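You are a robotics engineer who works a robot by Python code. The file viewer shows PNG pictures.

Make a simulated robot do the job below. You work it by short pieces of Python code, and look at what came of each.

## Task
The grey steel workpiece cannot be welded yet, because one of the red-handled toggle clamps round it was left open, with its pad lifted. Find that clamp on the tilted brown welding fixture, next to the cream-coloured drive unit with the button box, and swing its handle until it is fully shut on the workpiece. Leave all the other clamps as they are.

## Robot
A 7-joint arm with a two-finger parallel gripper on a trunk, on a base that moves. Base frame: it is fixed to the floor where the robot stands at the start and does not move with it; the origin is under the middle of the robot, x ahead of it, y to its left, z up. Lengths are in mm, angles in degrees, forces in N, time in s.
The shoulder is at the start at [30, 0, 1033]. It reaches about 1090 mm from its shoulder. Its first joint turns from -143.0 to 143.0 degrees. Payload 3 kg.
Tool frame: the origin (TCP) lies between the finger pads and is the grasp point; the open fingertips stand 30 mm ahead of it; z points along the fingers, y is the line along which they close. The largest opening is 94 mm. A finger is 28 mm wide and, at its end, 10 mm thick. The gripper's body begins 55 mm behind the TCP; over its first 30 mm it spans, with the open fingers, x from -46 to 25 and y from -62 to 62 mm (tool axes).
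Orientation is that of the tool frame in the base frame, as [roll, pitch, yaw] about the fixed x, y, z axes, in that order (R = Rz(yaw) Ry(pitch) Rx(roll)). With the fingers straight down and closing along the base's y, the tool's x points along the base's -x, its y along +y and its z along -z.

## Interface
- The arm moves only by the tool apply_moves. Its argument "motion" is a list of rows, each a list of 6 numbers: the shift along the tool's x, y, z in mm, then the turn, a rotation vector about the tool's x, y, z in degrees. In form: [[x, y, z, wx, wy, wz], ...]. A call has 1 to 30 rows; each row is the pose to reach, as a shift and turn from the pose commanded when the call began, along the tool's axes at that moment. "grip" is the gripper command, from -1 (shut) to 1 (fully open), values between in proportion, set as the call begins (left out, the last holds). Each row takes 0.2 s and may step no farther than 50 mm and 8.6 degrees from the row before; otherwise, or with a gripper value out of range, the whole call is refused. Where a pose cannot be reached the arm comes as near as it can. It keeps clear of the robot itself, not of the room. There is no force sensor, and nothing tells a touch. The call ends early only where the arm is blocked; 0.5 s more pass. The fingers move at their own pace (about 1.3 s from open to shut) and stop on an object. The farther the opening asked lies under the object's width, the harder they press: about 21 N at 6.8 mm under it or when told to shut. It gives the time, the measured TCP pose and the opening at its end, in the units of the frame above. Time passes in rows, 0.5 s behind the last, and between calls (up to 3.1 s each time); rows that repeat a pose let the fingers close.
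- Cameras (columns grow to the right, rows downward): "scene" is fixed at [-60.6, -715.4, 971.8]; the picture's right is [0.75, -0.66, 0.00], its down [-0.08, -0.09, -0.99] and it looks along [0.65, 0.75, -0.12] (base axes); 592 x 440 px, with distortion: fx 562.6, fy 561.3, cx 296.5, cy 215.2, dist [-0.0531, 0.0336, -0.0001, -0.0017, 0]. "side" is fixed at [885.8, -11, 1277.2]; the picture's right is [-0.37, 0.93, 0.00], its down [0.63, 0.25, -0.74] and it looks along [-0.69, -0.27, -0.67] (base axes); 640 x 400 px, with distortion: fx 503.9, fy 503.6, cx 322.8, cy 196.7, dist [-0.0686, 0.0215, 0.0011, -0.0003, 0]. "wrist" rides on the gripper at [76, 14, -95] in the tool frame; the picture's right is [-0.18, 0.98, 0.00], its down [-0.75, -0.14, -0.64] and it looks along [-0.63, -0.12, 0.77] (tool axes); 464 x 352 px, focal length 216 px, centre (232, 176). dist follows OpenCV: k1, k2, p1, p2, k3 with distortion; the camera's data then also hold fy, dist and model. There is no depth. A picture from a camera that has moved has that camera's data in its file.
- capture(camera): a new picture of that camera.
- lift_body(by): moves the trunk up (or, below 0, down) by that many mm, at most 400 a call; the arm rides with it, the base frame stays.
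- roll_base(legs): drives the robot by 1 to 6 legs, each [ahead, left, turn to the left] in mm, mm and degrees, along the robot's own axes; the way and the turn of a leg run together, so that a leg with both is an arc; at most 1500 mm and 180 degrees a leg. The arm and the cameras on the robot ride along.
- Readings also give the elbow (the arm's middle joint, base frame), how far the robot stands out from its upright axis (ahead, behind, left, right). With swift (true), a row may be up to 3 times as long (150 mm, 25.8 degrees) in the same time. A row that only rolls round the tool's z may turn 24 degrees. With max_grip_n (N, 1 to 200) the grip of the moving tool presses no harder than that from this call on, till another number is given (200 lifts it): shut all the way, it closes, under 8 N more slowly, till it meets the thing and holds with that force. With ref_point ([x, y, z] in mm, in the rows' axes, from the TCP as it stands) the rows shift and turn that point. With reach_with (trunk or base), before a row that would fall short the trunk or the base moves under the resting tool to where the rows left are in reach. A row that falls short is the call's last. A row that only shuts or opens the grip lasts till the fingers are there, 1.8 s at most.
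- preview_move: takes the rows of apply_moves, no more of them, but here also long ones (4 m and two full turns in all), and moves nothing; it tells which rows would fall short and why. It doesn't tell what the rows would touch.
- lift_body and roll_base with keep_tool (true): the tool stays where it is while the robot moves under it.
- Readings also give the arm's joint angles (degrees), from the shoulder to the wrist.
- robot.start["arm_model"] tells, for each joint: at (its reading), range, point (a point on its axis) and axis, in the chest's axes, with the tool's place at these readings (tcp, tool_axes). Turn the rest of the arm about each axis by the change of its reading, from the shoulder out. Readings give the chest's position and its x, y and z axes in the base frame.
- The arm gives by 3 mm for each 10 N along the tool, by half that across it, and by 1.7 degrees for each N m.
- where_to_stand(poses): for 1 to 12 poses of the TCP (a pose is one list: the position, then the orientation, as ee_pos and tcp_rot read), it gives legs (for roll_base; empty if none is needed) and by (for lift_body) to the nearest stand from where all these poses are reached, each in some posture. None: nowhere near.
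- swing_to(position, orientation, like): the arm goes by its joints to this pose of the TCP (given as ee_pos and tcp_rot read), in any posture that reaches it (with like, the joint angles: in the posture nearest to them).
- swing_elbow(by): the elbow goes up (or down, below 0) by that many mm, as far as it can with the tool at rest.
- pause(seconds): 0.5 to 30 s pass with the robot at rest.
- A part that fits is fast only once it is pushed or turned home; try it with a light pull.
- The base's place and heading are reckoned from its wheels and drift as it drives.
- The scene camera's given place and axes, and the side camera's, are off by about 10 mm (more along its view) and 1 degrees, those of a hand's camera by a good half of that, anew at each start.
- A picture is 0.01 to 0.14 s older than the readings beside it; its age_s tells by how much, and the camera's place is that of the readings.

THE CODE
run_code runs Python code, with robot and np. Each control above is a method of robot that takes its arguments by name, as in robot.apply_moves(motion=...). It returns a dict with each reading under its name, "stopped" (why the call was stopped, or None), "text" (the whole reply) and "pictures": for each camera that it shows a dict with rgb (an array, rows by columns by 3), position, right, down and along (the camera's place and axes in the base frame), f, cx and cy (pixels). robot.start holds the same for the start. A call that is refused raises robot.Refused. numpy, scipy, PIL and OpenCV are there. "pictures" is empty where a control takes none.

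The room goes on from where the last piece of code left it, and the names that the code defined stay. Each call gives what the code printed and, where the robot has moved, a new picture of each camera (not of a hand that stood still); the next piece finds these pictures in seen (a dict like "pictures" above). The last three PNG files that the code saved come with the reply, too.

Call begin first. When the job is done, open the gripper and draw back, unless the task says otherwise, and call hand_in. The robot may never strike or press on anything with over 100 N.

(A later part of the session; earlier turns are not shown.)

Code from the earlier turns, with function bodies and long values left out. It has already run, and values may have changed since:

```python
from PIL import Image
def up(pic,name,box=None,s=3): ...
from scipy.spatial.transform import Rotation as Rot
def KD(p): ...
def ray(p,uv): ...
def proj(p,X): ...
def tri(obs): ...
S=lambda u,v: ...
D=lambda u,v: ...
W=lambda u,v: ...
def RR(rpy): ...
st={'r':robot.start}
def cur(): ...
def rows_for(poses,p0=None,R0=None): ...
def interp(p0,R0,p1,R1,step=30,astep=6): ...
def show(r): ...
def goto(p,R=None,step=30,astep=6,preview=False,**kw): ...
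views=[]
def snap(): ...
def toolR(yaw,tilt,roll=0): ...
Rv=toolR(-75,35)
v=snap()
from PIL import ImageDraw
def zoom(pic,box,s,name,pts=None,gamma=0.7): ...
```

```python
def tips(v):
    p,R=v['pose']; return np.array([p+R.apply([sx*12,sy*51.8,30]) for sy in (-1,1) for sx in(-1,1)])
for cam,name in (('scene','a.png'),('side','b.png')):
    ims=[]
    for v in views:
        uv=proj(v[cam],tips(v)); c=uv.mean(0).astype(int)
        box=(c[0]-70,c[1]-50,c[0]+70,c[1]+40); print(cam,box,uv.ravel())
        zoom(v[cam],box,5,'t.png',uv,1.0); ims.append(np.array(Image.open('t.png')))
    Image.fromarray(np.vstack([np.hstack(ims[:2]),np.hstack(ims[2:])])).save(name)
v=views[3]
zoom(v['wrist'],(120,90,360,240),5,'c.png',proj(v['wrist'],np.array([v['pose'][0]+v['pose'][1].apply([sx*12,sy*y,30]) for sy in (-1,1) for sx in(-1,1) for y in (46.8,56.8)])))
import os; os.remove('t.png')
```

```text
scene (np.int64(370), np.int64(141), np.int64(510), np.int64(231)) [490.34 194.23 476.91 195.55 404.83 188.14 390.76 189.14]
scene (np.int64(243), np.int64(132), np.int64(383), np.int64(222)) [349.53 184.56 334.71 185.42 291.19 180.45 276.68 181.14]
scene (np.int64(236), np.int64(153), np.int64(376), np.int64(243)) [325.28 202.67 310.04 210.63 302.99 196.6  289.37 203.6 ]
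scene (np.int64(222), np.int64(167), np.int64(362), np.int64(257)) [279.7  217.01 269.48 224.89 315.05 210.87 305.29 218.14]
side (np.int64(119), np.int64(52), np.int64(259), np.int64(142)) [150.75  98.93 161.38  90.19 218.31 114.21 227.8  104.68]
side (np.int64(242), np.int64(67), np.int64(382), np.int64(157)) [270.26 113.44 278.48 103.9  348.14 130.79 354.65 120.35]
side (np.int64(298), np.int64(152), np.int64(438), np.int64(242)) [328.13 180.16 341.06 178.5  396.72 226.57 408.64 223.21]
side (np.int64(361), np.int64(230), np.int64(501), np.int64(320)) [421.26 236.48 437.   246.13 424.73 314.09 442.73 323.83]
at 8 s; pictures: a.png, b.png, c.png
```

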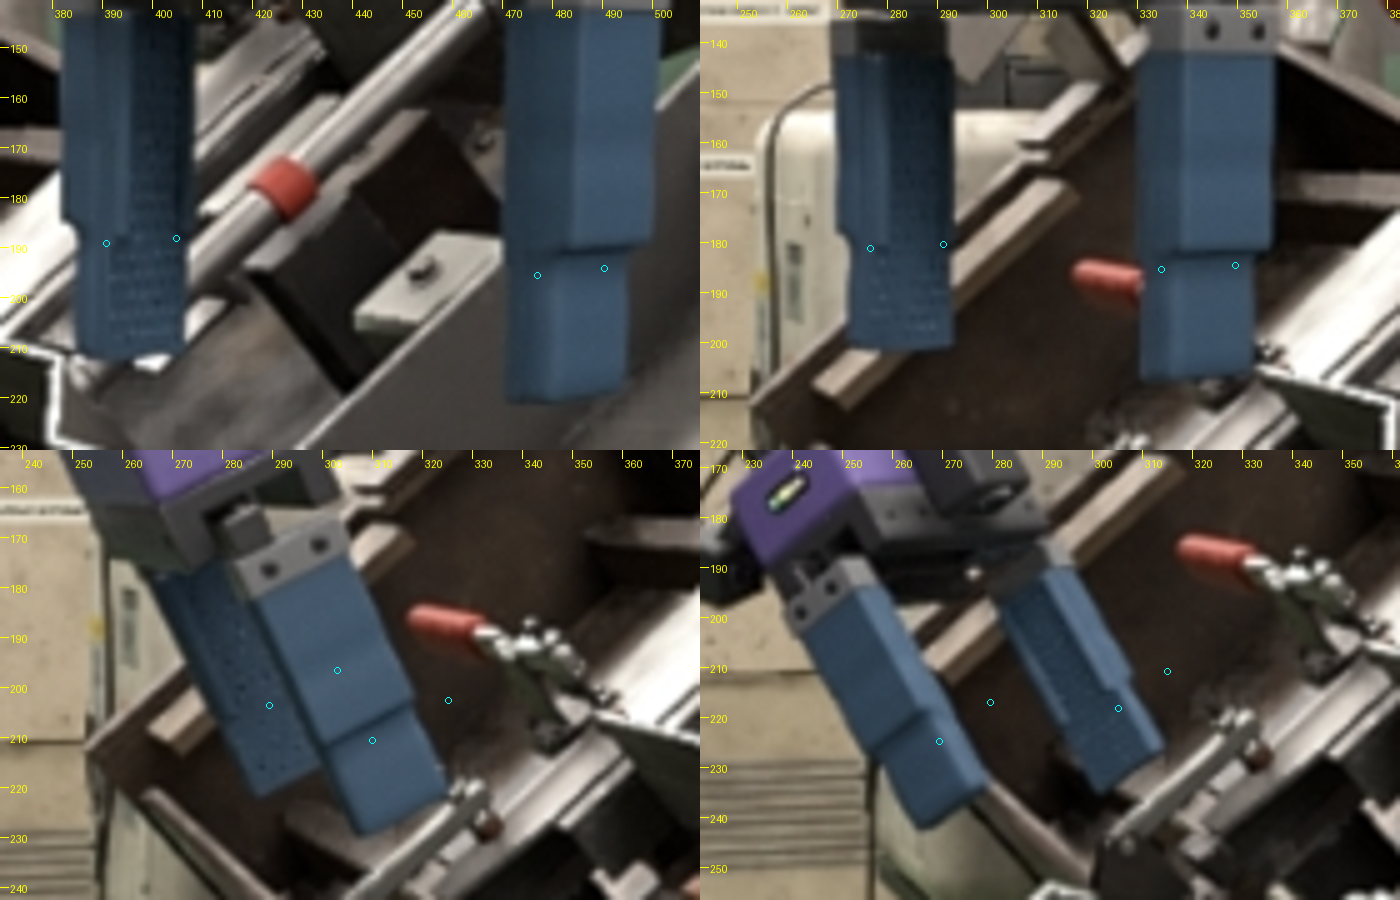

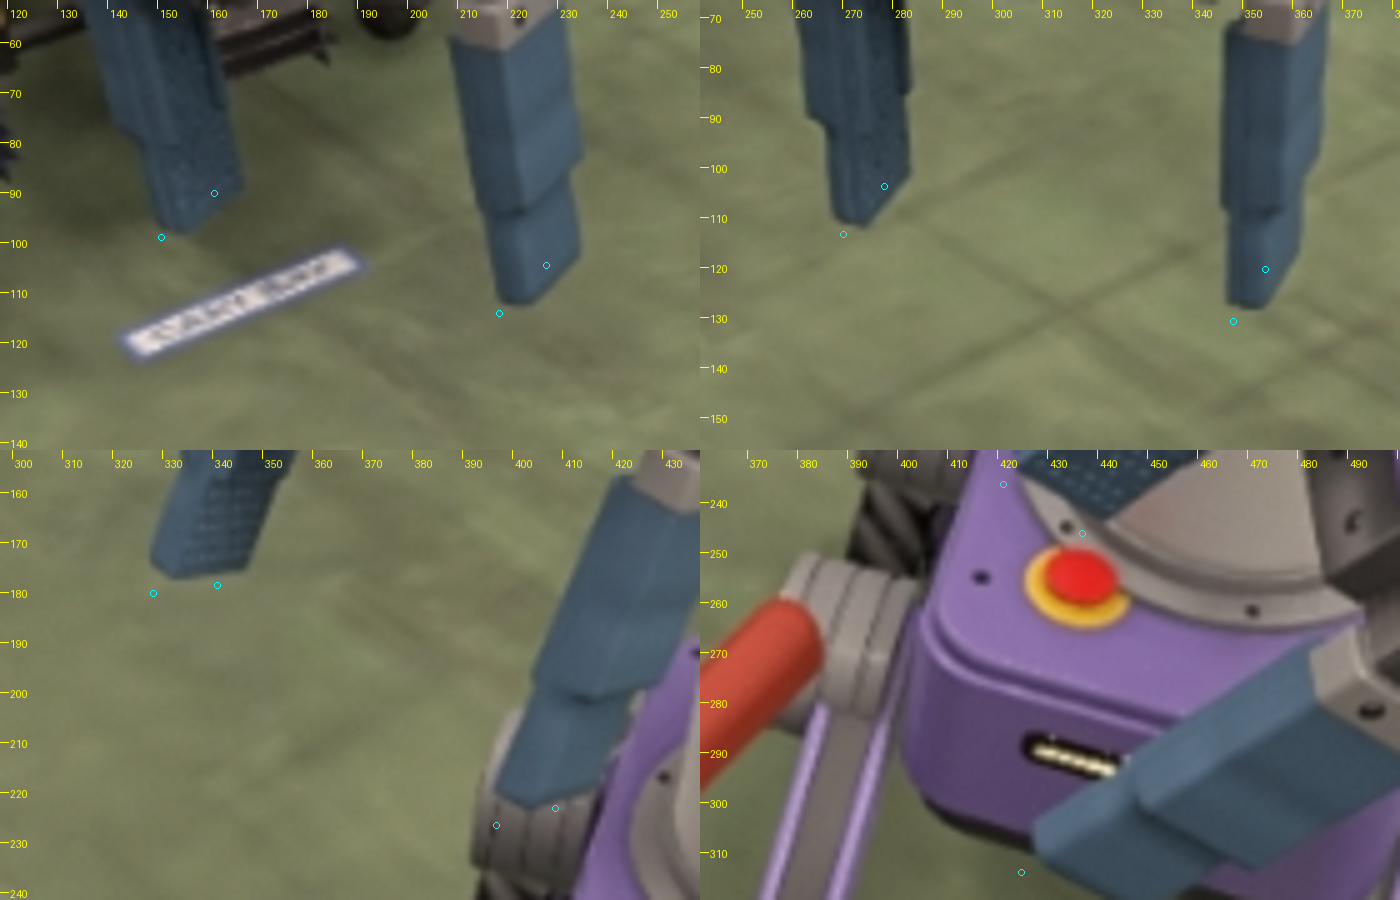

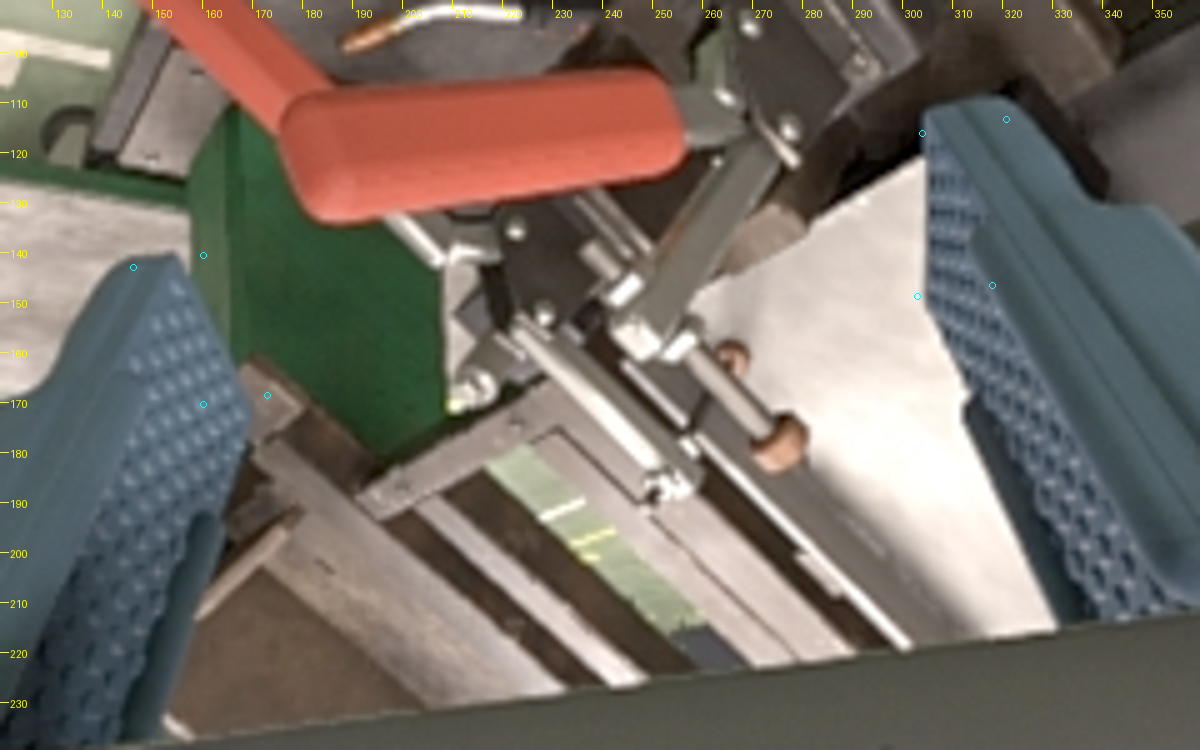

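```python
from scipy.optimize import least_squares
def corr(p,cam,x):
    Rc=np.stack([p['right'],p['down'],p['along']],1)
    U,_,Vt=np.linalg.svd(Rc); Rc=U@Vt
    Rn=Rc@Rot.from_rotvec(x[3:6],degrees=True).as_matrix()
    q=dict(p); q['position']=np.array(p['position'])+Rc@x[:3]; q['right'],q['down'],q['along']=Rn.T
    return q
w3=lambda X,Y:(3,'wrist',(X/8+135-.5,Y/8+60-.5))
sd=lambda X,Y:(3,'side',(X/6+160-.5,Y/6+240-.5))
sc=lambda X,Y:(3,'scene',(X/8+290-.5,Y/8+230-.5))
w=lambda i,X,Y:(i,'wrist',(X/3-.5,Y/3-.5))
F={
'opiv+':[w3(1079,279),sd(885,728)],
'oarm+':[w3(1143,447),sd(848,672)],
'spiv+':[w3(706,607),sd(594,324)],
'sarm+':[w3(752,745),sd(548,255)],
'opad':[w3(1130,950),sd(852,320),sc(697,100),w(0,1288,605),w(2,791,508)],
'spad':[w3(1052,815),sd(107,477),w(0,912,595),w(2,595,498),w(1,649,651)],
'otip':[w3(378,495),sd(1322,150),sc(85,395),w(2,768,147)],
'obase':[w3(950,432),sd(980,515),sc(585,543),w(2,764,322),w(0,1208,455),w(1,886,537)],
'stip':[w3(115,162),sd(1003,222),sc(232,1308),w(0,1075,135),w(1,759,246)],
'sbase':[sd(722,225),sc(685,880),w(0,1033,330),w(1,721,420),w(2,504,258)],
'pin1':[sd(90,62),(0,'scene',(1000/4+229.5,735/4+159.5)),w(0,759,455),w(2,372,449)],
'pin2':[w(3,1147,143),w(2,1020,334),sc(608,432)],
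'torch':[w(0,266,230),w(1,166,270),w(2,130,200),w(3,566,298)],
'sbolt':[sd(295,122),sc(1178,238),w(2,571,553),w3(928,1030)],
}
known=[]
for i,cam,a_,b_ in [(0,'scene',(482.3,220.3),(395.7,211.5)),(1,'scene',(342,206.8),(282.5,200.8)),(2,'scene',(315,224.5),(293,218)),(3,'scene',(271,237.5),(307,230)),
                  (0,'side',(157.5,92.5),(226,107.5)),(1,'side',(276,106),(354.5,122.5)),(2,'side',(337.5,174.5),(406.5,220))]:
    p,R=views[i]['pose']
    known+= [(i,cam,a_,p+R.apply([0,-51.8,30])),(i,cam,b_,p+R.apply([0,51.8,30]))]
p,R=views[3]['pose']
for uv,t in [((154.5,140.5),(13,-46.8,30)),((169.5,172),(-13,-46.8,30)),((305,112),(13,46.8,30)),((304.5,149),(-13,46.8,30))]:
    known.append((3,'wrist',uv,p+R.apply(t)))
names=list(F); ci={'scene':0,'side':1,'wrist':2}
X0=np.array([tri([(views[i][c],uv) for i,c,uv in F[n]])[0] for n in names])
def res(x):
    C=x[:18].reshape(3,6);X=x[18:].reshape(-1,3);out=[]
    cams={(i,c):corr(views[i][c],c,C[ci[c]]) for i in range(4) for c in ci}
    for n,Xn in zip(names,X):
        for i,c,uv in F[n]: out+=list((proj(cams[i,c],Xn)[0]-uv)/1.0)
    for i,c,uv,Xn in known: out+=list((proj(cams[i,c],Xn)[0]-uv)/1.5)
    out+=list((C/np.array([[10,10,15,1,1,1]]*2+[[5,5,5,.6,.6,.6]])).ravel())
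    return np.array(out)
sol=least_squares(res,np.r_[np.zeros(18),X0.ravel()],loss='soft_l1')
C=sol.x[:18].reshape(3,6);XX=dict(zip(names,sol.x[18:].reshape(-1,3)))
print(C,np.sqrt(np.mean(res(sol.x)**2)))
cc=lambda pic,c:corr(pic,c,C[ci[c]])
for n in names: print(n,XX[n],[np.round(np.linalg.norm(proj(cc(views[i][c],c),XX[n])[0]-uv),1).item() for i,c,uv in F[n]])
print([np.round(np.linalg.norm(proj(cc(views[i][c],c),X)[0]-uv),1).item() for i,c,uv,X in known])
print('axis',XX['opiv+']-XX['spiv+'],XX['oarm+']-XX['sarm+'],XX['pin2']-XX['pin1'])
print(XX['otip']-XX['obase'],XX['stip']-XX['sbase'])
```

```text
[[ -7.58 -20.18  -1.18   0.43   0.81   0.16]
 [ -1.71   0.88   0.23  -0.34  -0.24   0.82]
 [  1.16  -0.83   3.99  -0.15  -0.32   0.73]] 0.6905092854331458
opiv+ [ 613.62 -145.57  734.38] [0.3, 0.3]
oarm+ [ 620.87 -148.95  765.39] [0.4, 0.4]
spiv+ [ 553.57 -237.42  746.72] [0.5, 0.4]
sarm+ [ 560.68 -240.96  777.87] [0.6, 0.4]
opad [ 603.94 -151.06  852.68] [0.4, 0.2, 0.0, 0.3, 0.3]
spad [ 641.65 -295.69  780.61] [0.5, 0.4, 0.5, 0.4, 0.5]
otip [496.28 -93.67 800.1 ] [0.7, 1.4, 0.8, 1.0]
obase [ 584.25 -140.67  767.1 ] [0.7, 3.6, 0.9, 3.0, 1.0, 1.0]
stip [ 441.23 -188.89  668.64] [1.1, 1.4, 1.1, 0.4, 0.2]
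sbase [ 511.38 -226.45  735.37] [0.6, 1.3, 1.1, 1.8, 0.3]
pin1 [ 538.88 -370.82  761.06] [0.5, 0.6, 0.6, 0.7]
pin2 [697.74 -49.75 754.27] [0.5, 0.6, 0.7]
torch [ 471.06 -957.36  155.48] [0.8, 0.2, 0.5, 1.1]
sbolt [ 593.9 -268.5  842.2] [1.6, 0.7, 1.5, 2.1]
[0.6, 0.8, 1.3, 0.6, 1.2, 0.6, 0.9, 0.6, 0.8, 0.9, 0.7, 1.4, 0.9, 0.4, 2.2, 2.4, 0.6, 0.3]
axis [ 60.05  91.85 -12.34] [ 60.19  92.02 -12.48] [158.86 321.06  -6.79]
[-87.97  47.    33.  ] [-70.15  37.56 -66.73]
at 8 s; pictures: none, as the robot has not moved
```

```python
yaw=-28.0
u=np.array([np.cos(np.radians(yaw)),np.sin(np.radians(yaw)),0]);a=np.array([-u[1],u[0],0]);Z=np.array([0,0,1.])
piv=XX['opiv+']-9.7*a; spiv=XX['spiv+']-9.7*a
def hn(e):
    e=np.radians(e); return -np.cos(e)*u+np.sin(e)*Z, np.sin(e)*u+np.cos(e)*Z
def pose(e,gap=0,L=120,top=33):
    h,n=hn(e); return piv+L*h+(top+30+gap)*n, toolR(yaw,-e)
for e,pv,k in((19,piv,'o'),(-41,spiv,'s')):
    h,n=hn(e)
    for q in('tip','base'): d=XX[k+q]-pv; print(k+q,np.round([d@h,d@n,d@a],1))
r=goto([480,-90,930],toolR(yaw,10),grip=-1)
seq=[pose(19,50),pose(19,0)]+[pose(e) for e in range(14,-47,-5)]
print(seq[0][0],seq[-1][0])
print(robot.preview_move(motion=rows_for(seq))['text'])
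```

```text
otip [142.4  20.5   0.4]
obase [37.3 21.8  0.2]
stip [143.3  21.1  -0.2]
sbase [39.4 19.3 -0.4]
{'stopped': None, 'time_s': 10.0, 'ee_pos': [477.4, -92.1, 929.1], 'tcp_rot': [179.8, 10.2, 151.8], 'opening': 0.0, 'joint angles': [9.9, 13.1, 0.3, 31.2, -28.2, 2.3, 45.7], 'elbow': [380.6, -62.5, 1376.8], 'chest position': [1.5, -1.0, 1130.7]}
[ 541.37 -118.14  880.29] [495.45 -93.72 691.82]
every row is in reach
at 10 s; pictures: scene, wrist, side
```

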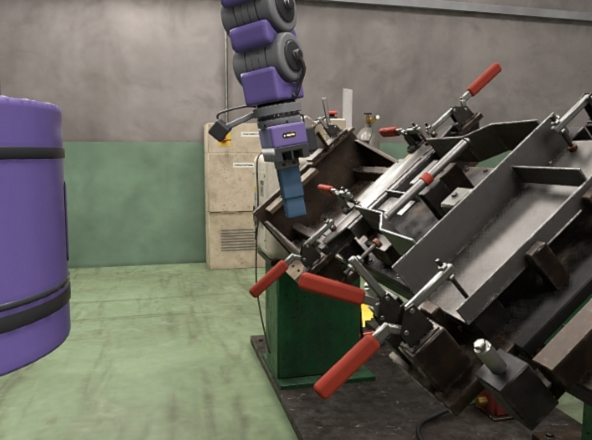

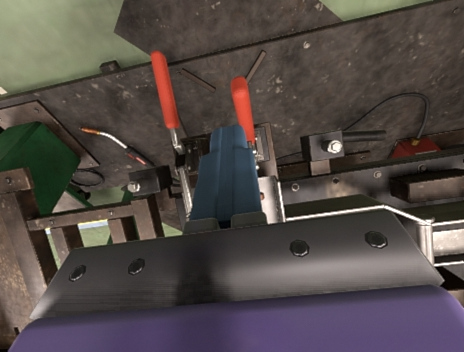

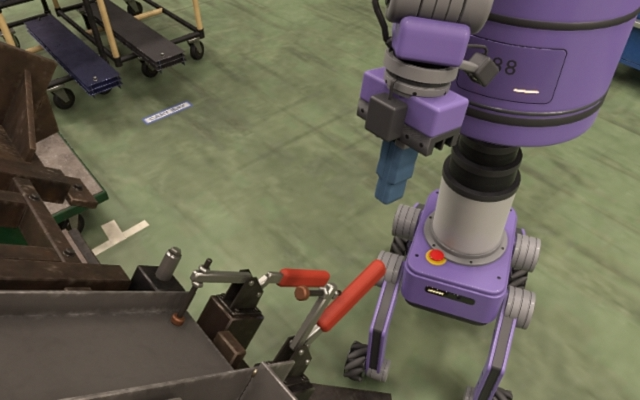

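```python
def pose(e,gap=0,L=130,top=33,lat=0):
    h,n=hn(e); R=toolR(yaw,max(-e,-3))
    return piv+L*h+(top+gap)*n+lat*a-R.apply([14,0,30]),R
r=goto(*pose(19,40),step=20,astep=4)
r=goto(*pose(19,12),step=10)
print('aim',pose(19,12)[0])
v=snap()
def outline(e,pv=None):
    pv=piv if pv is None else pv
    h,n=hn(e); return np.array([pv+l*h+t*n for l in(38,90,143) for t in(8,33)]+[pv])
def look(v,e):
    zoom(v['scene'],(270,190,470,410),6,'a.png',proj(cc(v['scene'],'scene'),outline(e)))
    zoom(v['side'],(160,180,440,400),5,'b.png',proj(cc(v['side'],'side'),outline(e)))
    zoom(v['wrist'],(100,20,370,240),5,'c.png',proj(cc(v['wrist'],'wrist'),outline(e)))
look(v,19)
```

```text
{'stopped': None, 'time_s': 12.1, 'ee_pos': [536.7, -113.0, 872.9], 'tcp_rot': [179.7, -3.0, 151.9], 'opening': 0.0, 'joint angles': [-2.4, 18.9, 17.0, 21.8, -29.2, 12.7, 25.6], 'elbow': [428.2, -119.6, 1306.1], 'chest position': [3.9, 0.1, 1130.1]}
{'stopped': None, 'time_s': 13.3, 'ee_pos': [527.8, -111.5, 849.5], 'tcp_rot': [-179.8, -3.2, 151.9], 'opening': 0.0, 'joint angles': [-1.8, 19.8, 16.3, 22.3, -29.5, 11.4, 27.1], 'elbow': [436.7, -117.0, 1286.9], 'chest position': [3.8, 0.1, 1130.1]}
aim [ 527.2  -110.61  848.48]
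at 13 s; pictures: scene, wrist, side, a.png, b.png, c.png
```

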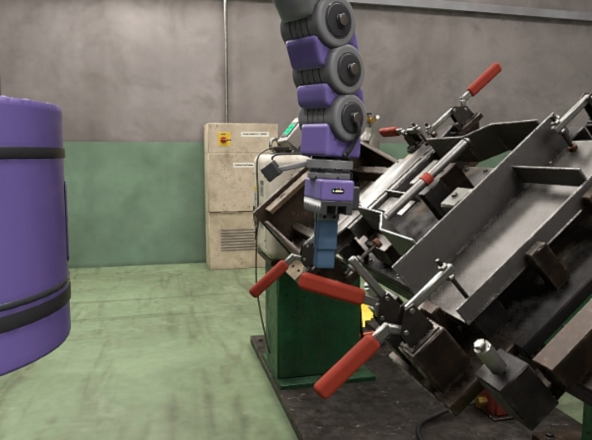

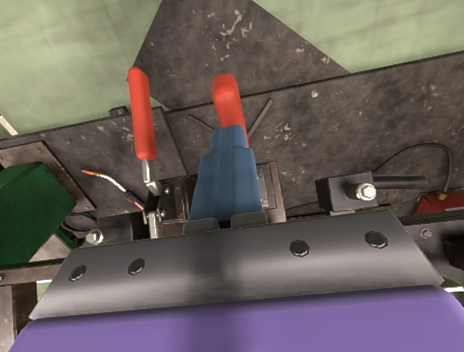

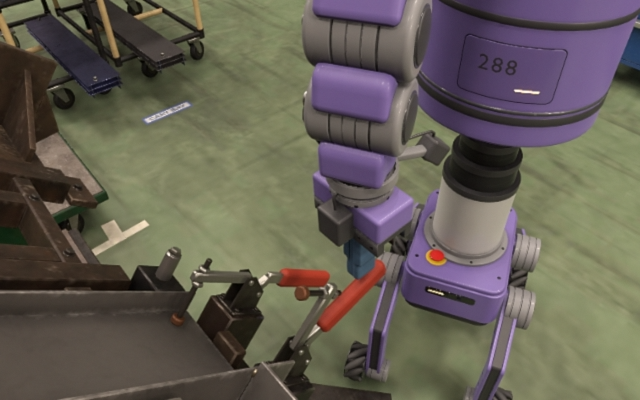

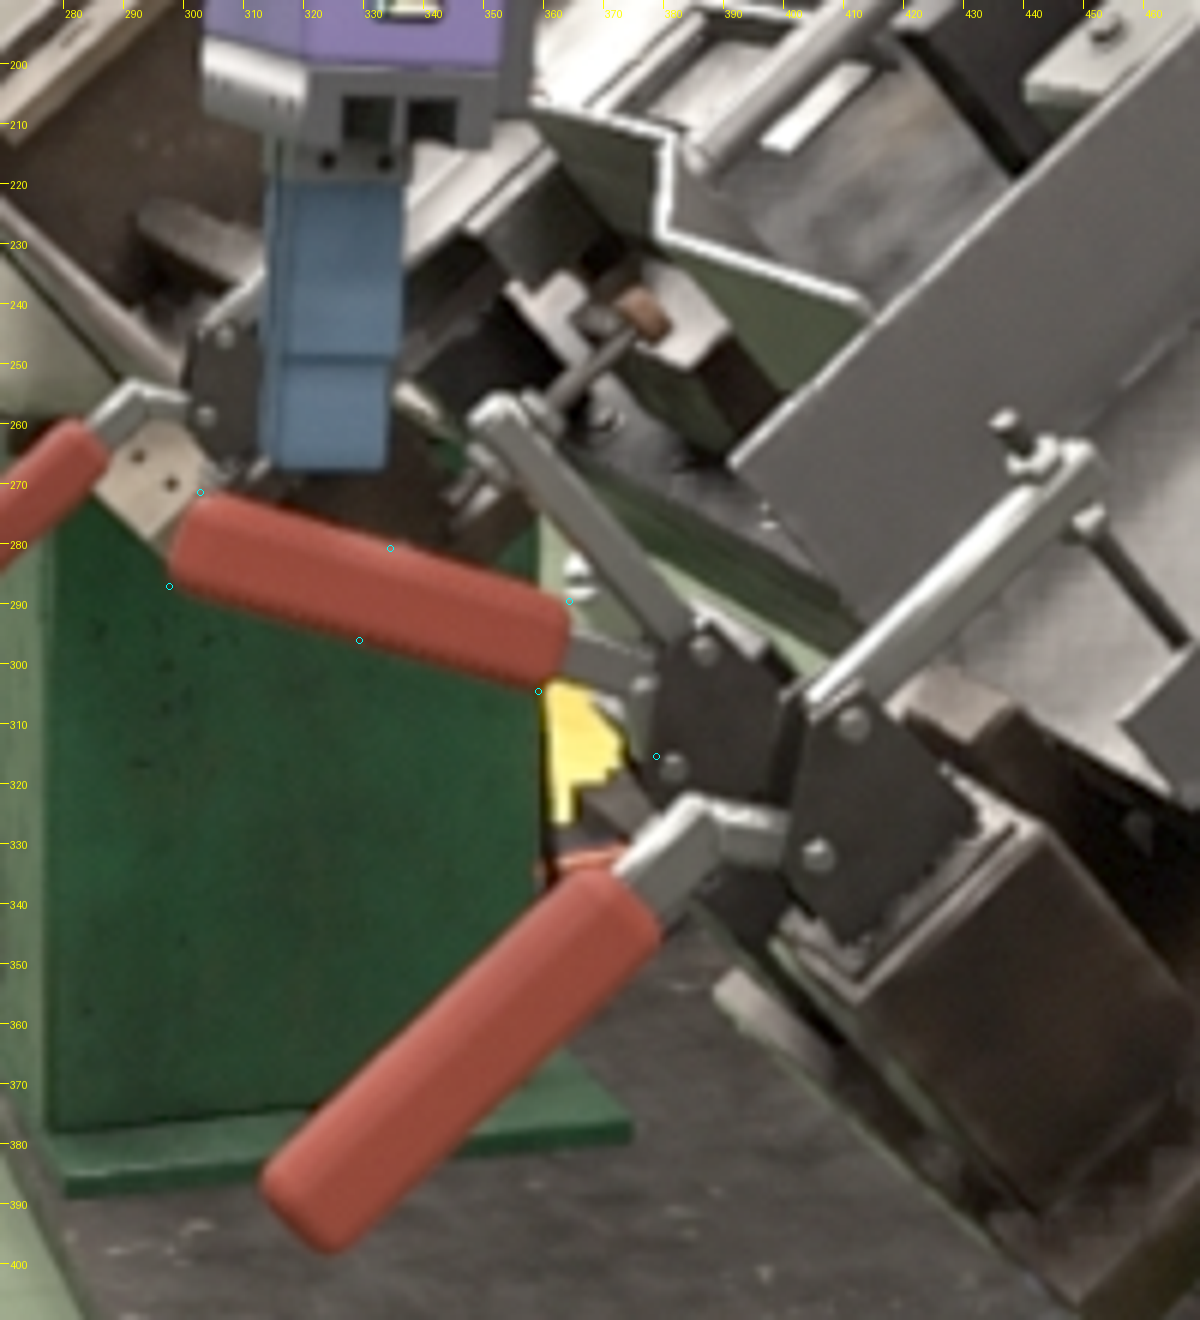

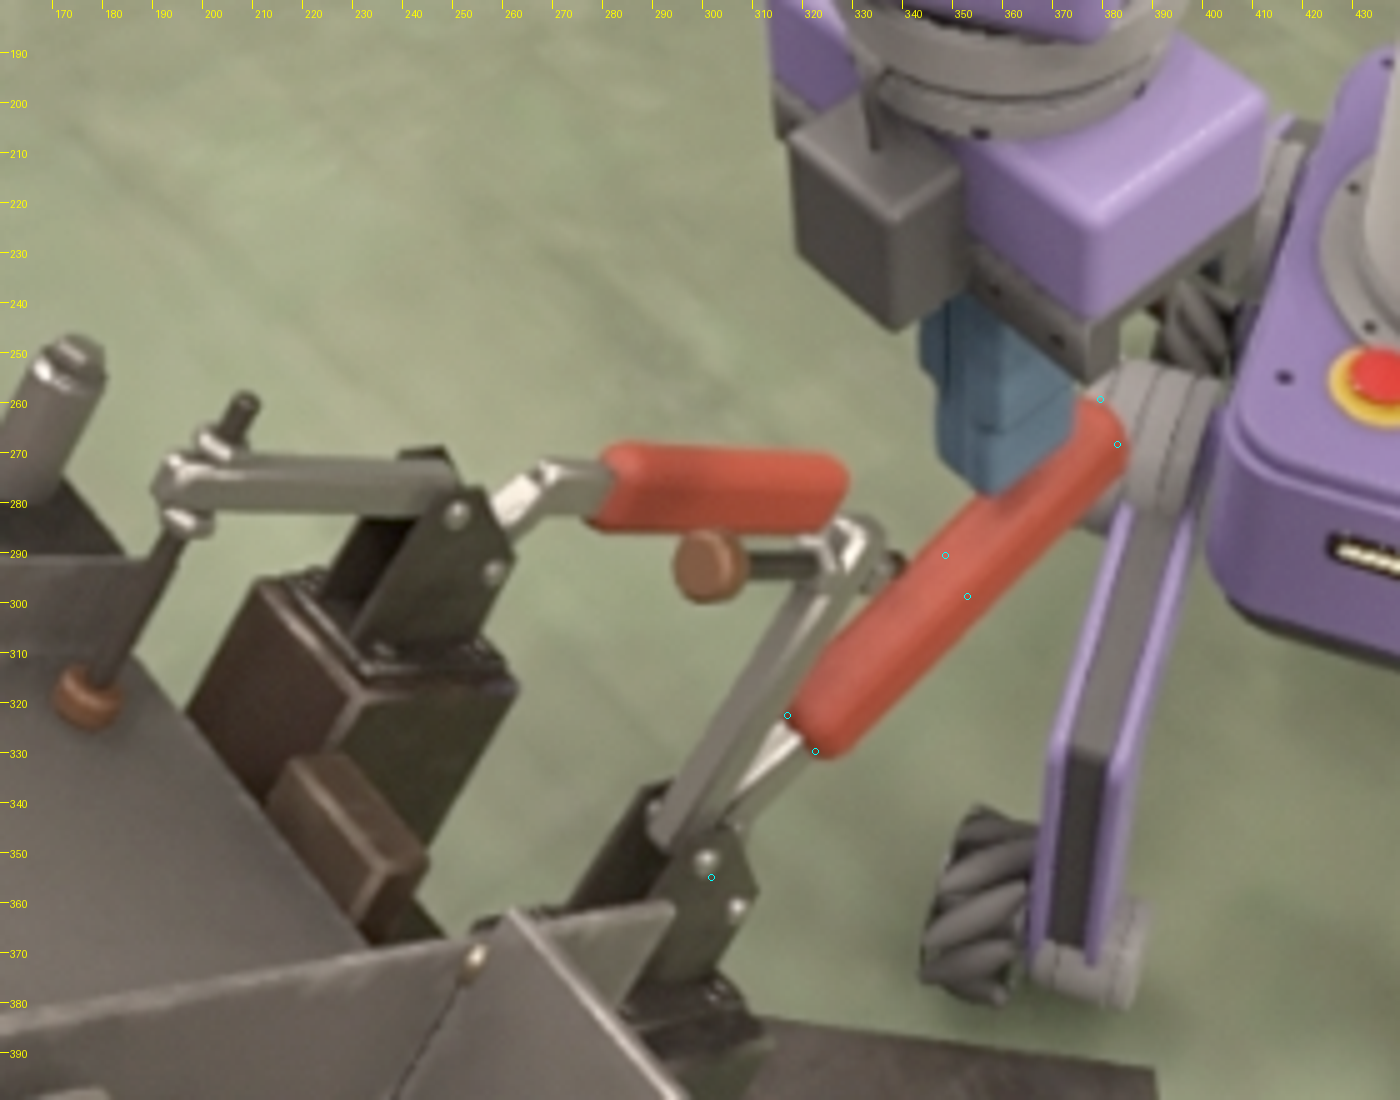

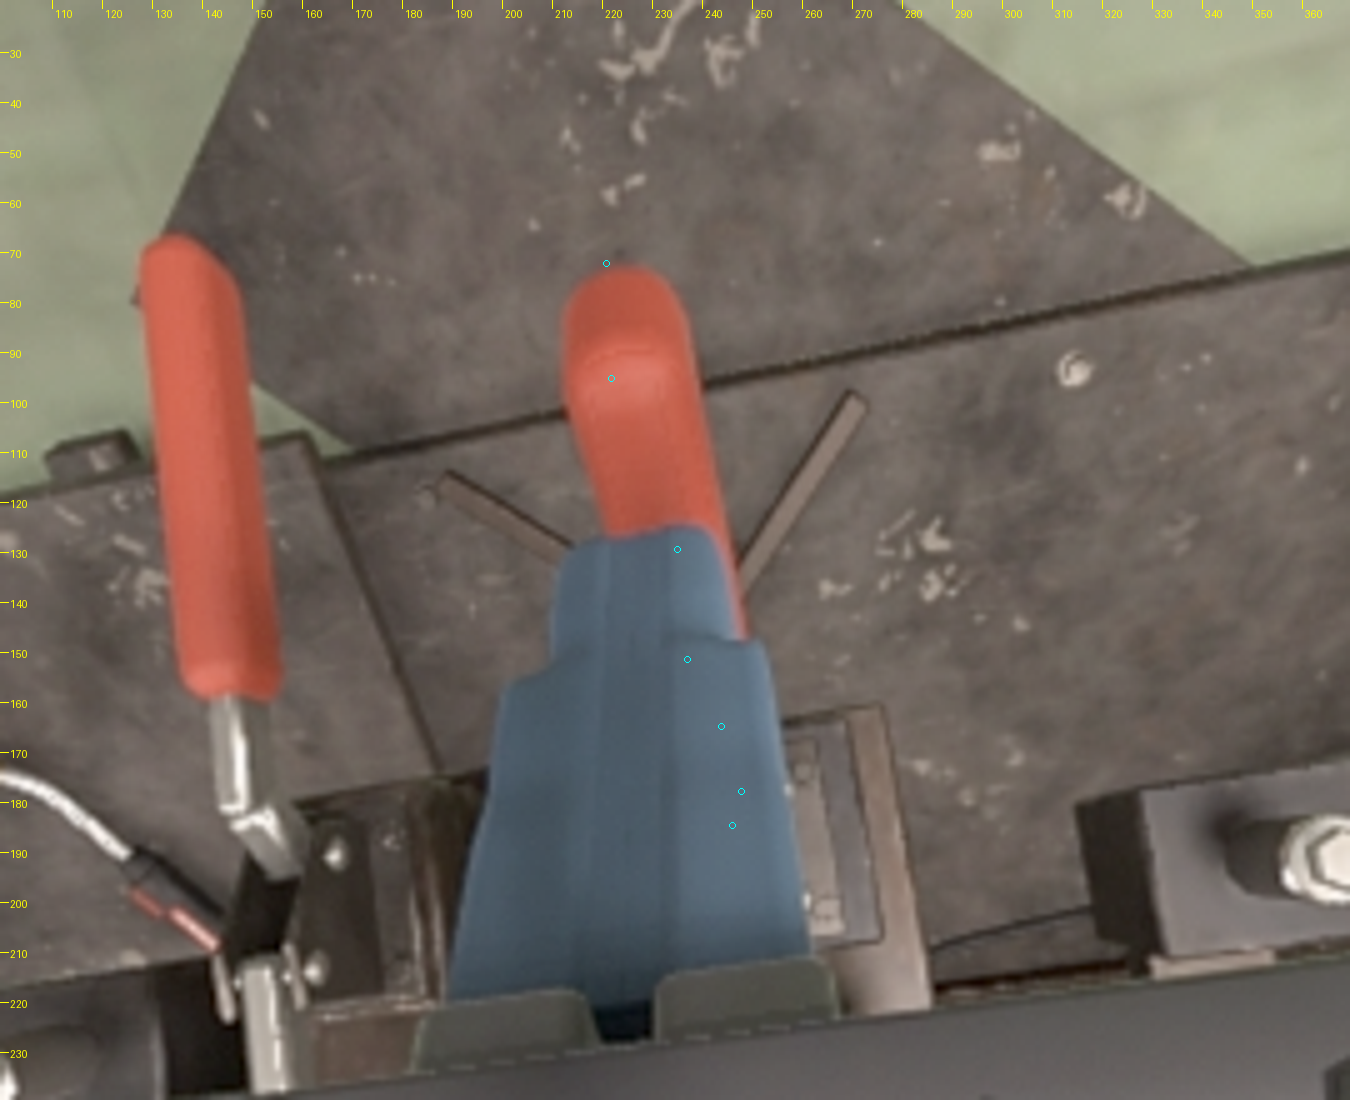

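```python
st['cmd']=cur()
LAT=1.7
def run(seq,**kw):
    rows=rows_for(seq,*st['cmd'])
    r=robot.apply_moves(motion=rows,**kw); st['r']=r; st['cmd']=seq[-1]; show(r)
    p,R=cur(); print('meas-cmd in tool axes',R.inv().apply(p-seq[-1][0]),'rot',(seq[-1][1].inv()*R).as_rotvec(degrees=True))
    if r['stopped']: print(r['text'])
    return r
seq=[pose(19,g,lat=LAT) for g in(10,6,3,0)]+[pose(e,lat=LAT) for e in np.arange(17,-6,-2)]
r=run(seq)
v=snap(); look(v,-5)
```

```text
{'stopped': None, 'time_s': 17.1, 'ee_pos': [503.0, -95.2, 786.4], 'tcp_rot': [-179.8, 5.1, 152.5], 'opening': 0.0, 'joint angles': [9.5, 21.4, 1.2, 26.5, -29.5, 1.8, 45.2], 'elbow': [448.0, -78.8, 1246.4], 'chest position': [3.8, 0.2, 1130.1]}
meas-cmd in tool axes [0.32 0.54 0.6 ] rot [ 0.16 -0.1  -0.5 ]
at 17 s; pictures: scene, wrist, side, a.png, b.png, c.png
```

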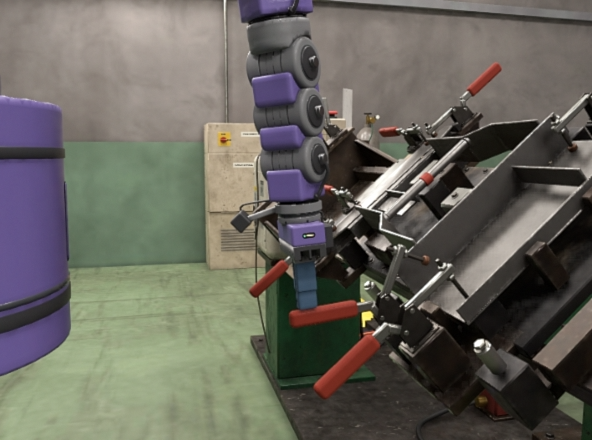

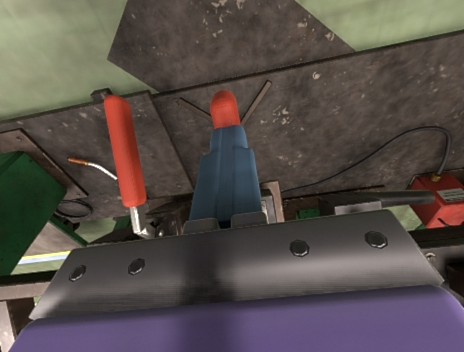

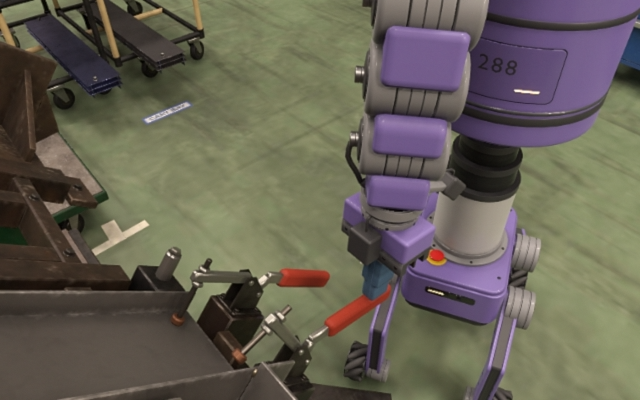

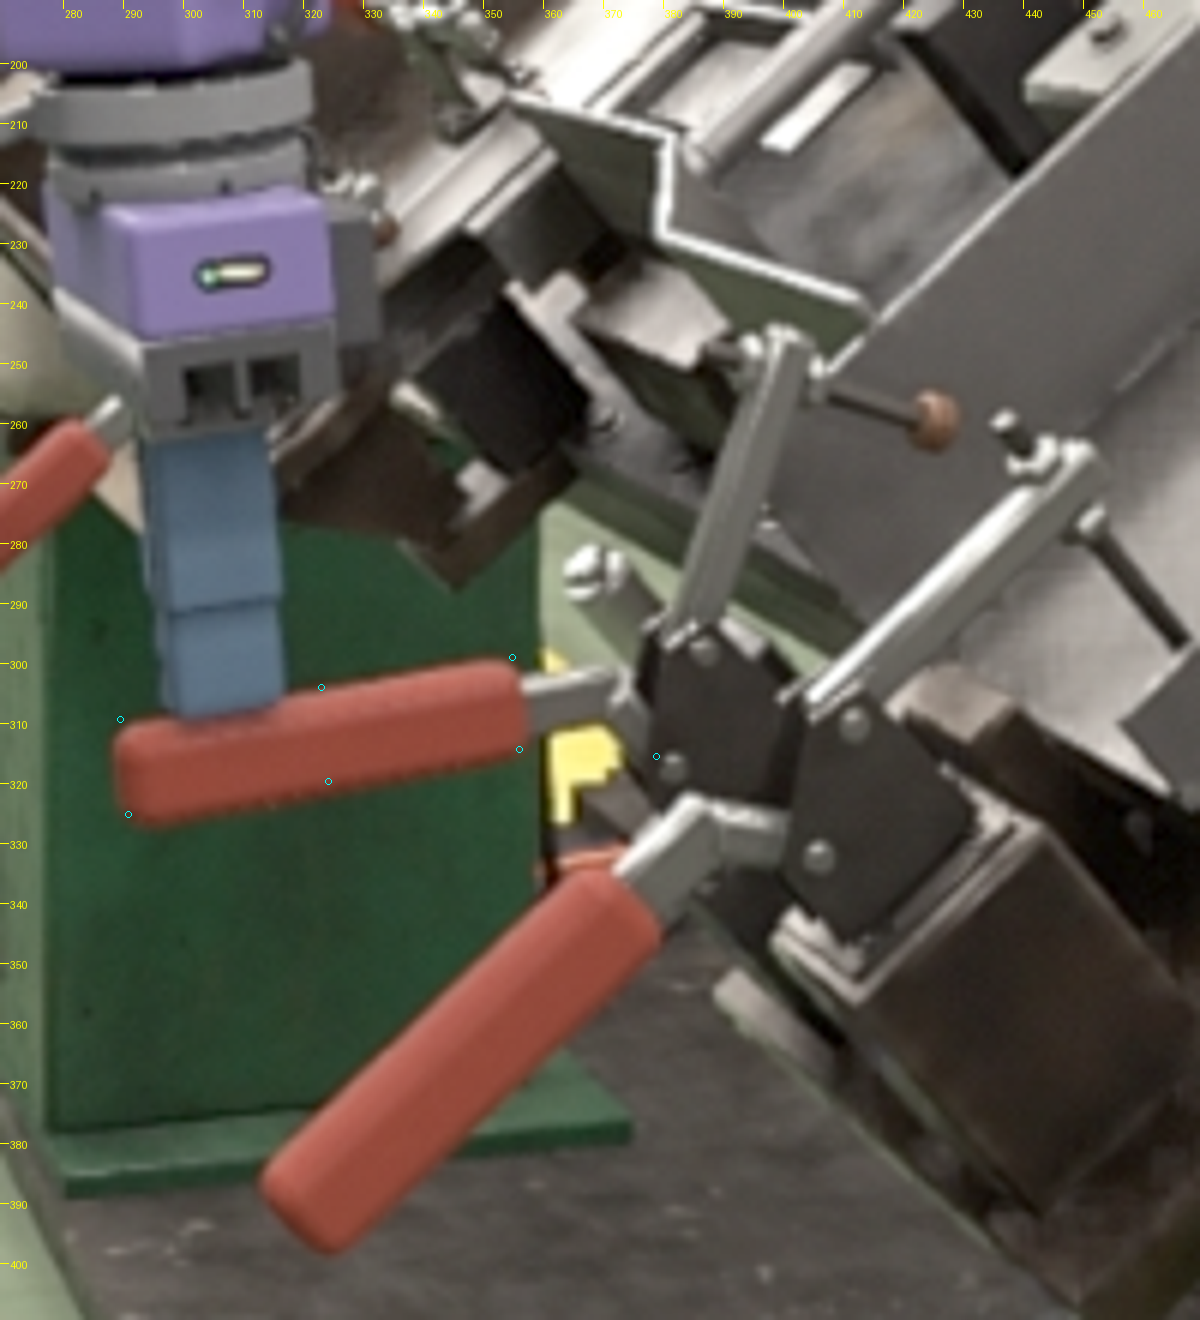

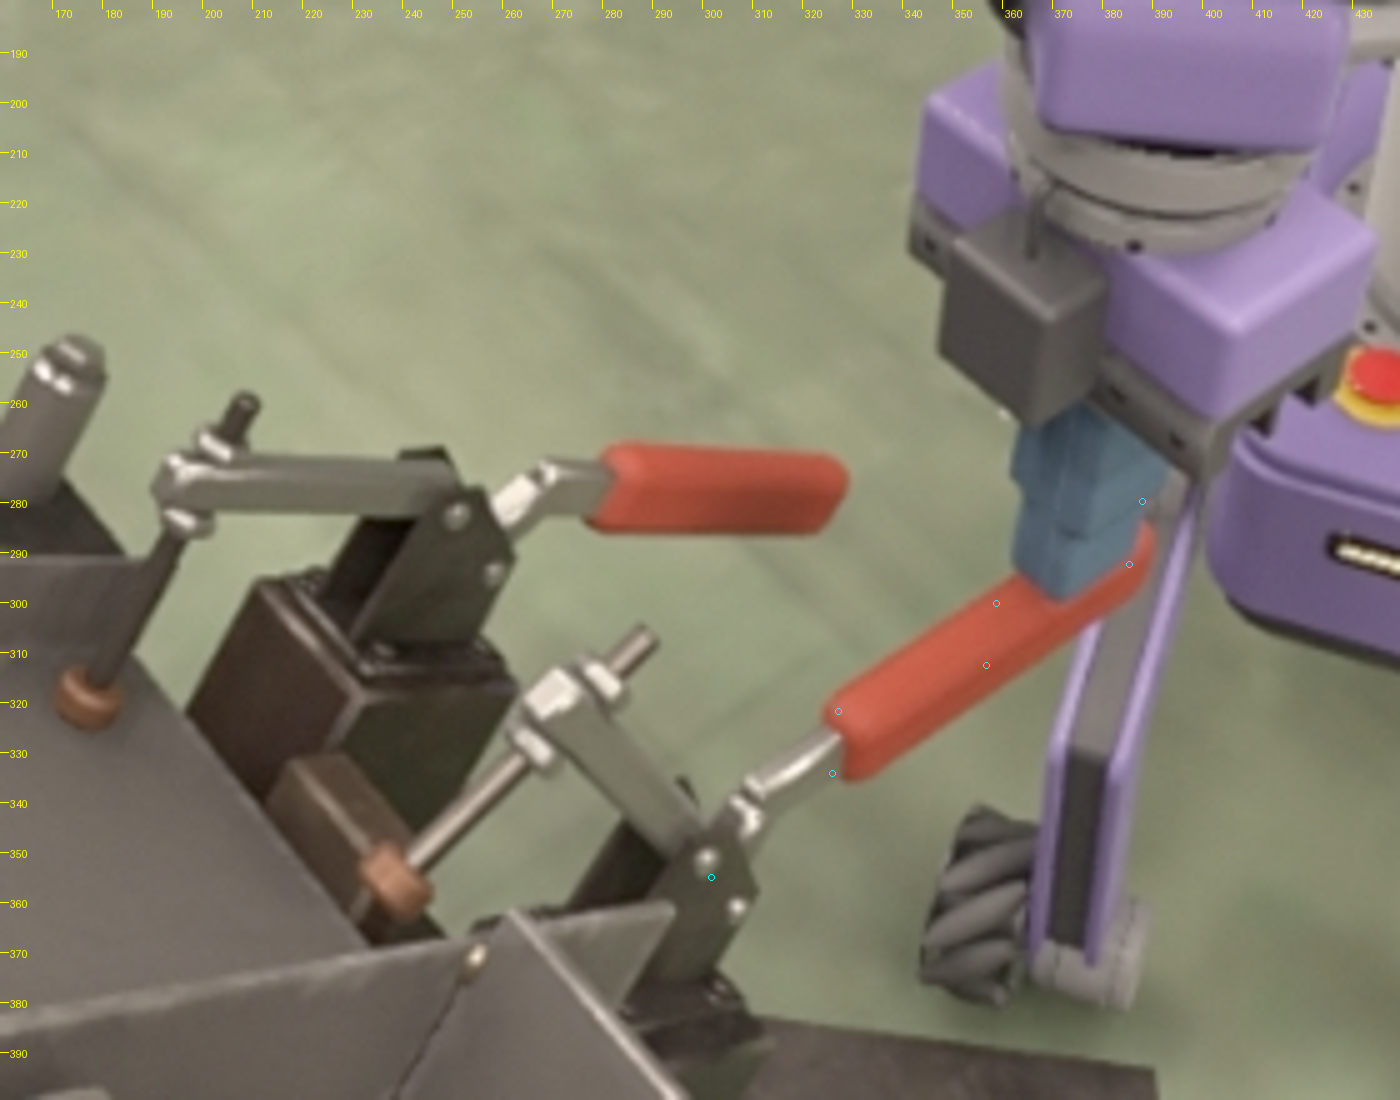

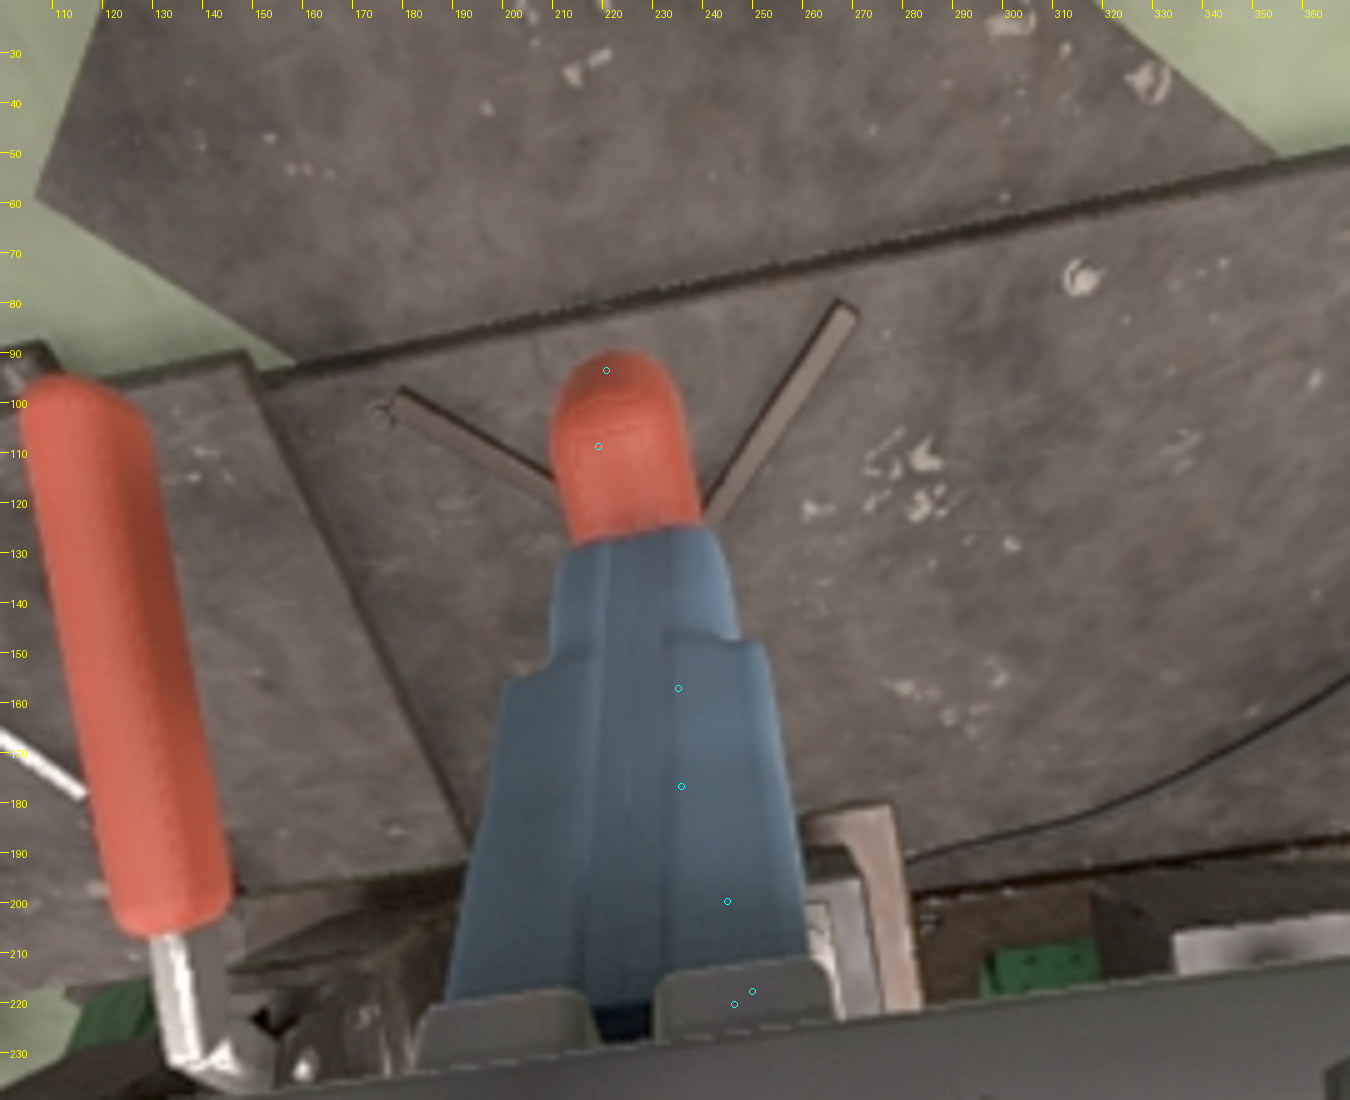

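```python
r=run([pose(e,lat=LAT) for e in np.arange(-7,-32,-2)])
v=snap(); look(v,-31)
```

```text
{'stopped': None, 'time_s': 20.5, 'ee_pos': [493.2, -89.9, 728.0], 'tcp_rot': [-179.8, 30.8, 152.6], 'opening': 0.0, 'joint angles': [24.4, 24.4, -35.3, 28.9, 27.5, -10.5, 49.3], 'elbow': [381.4, 59.2, 1137.9], 'chest position': [3.2, 1.2, 1130.5]}
meas-cmd in tool axes [0.82 0.63 0.25] rot [-0.11  0.2  -0.52]
at 20 s; pictures: scene, wrist, side, a.png, b.png, c.png
```

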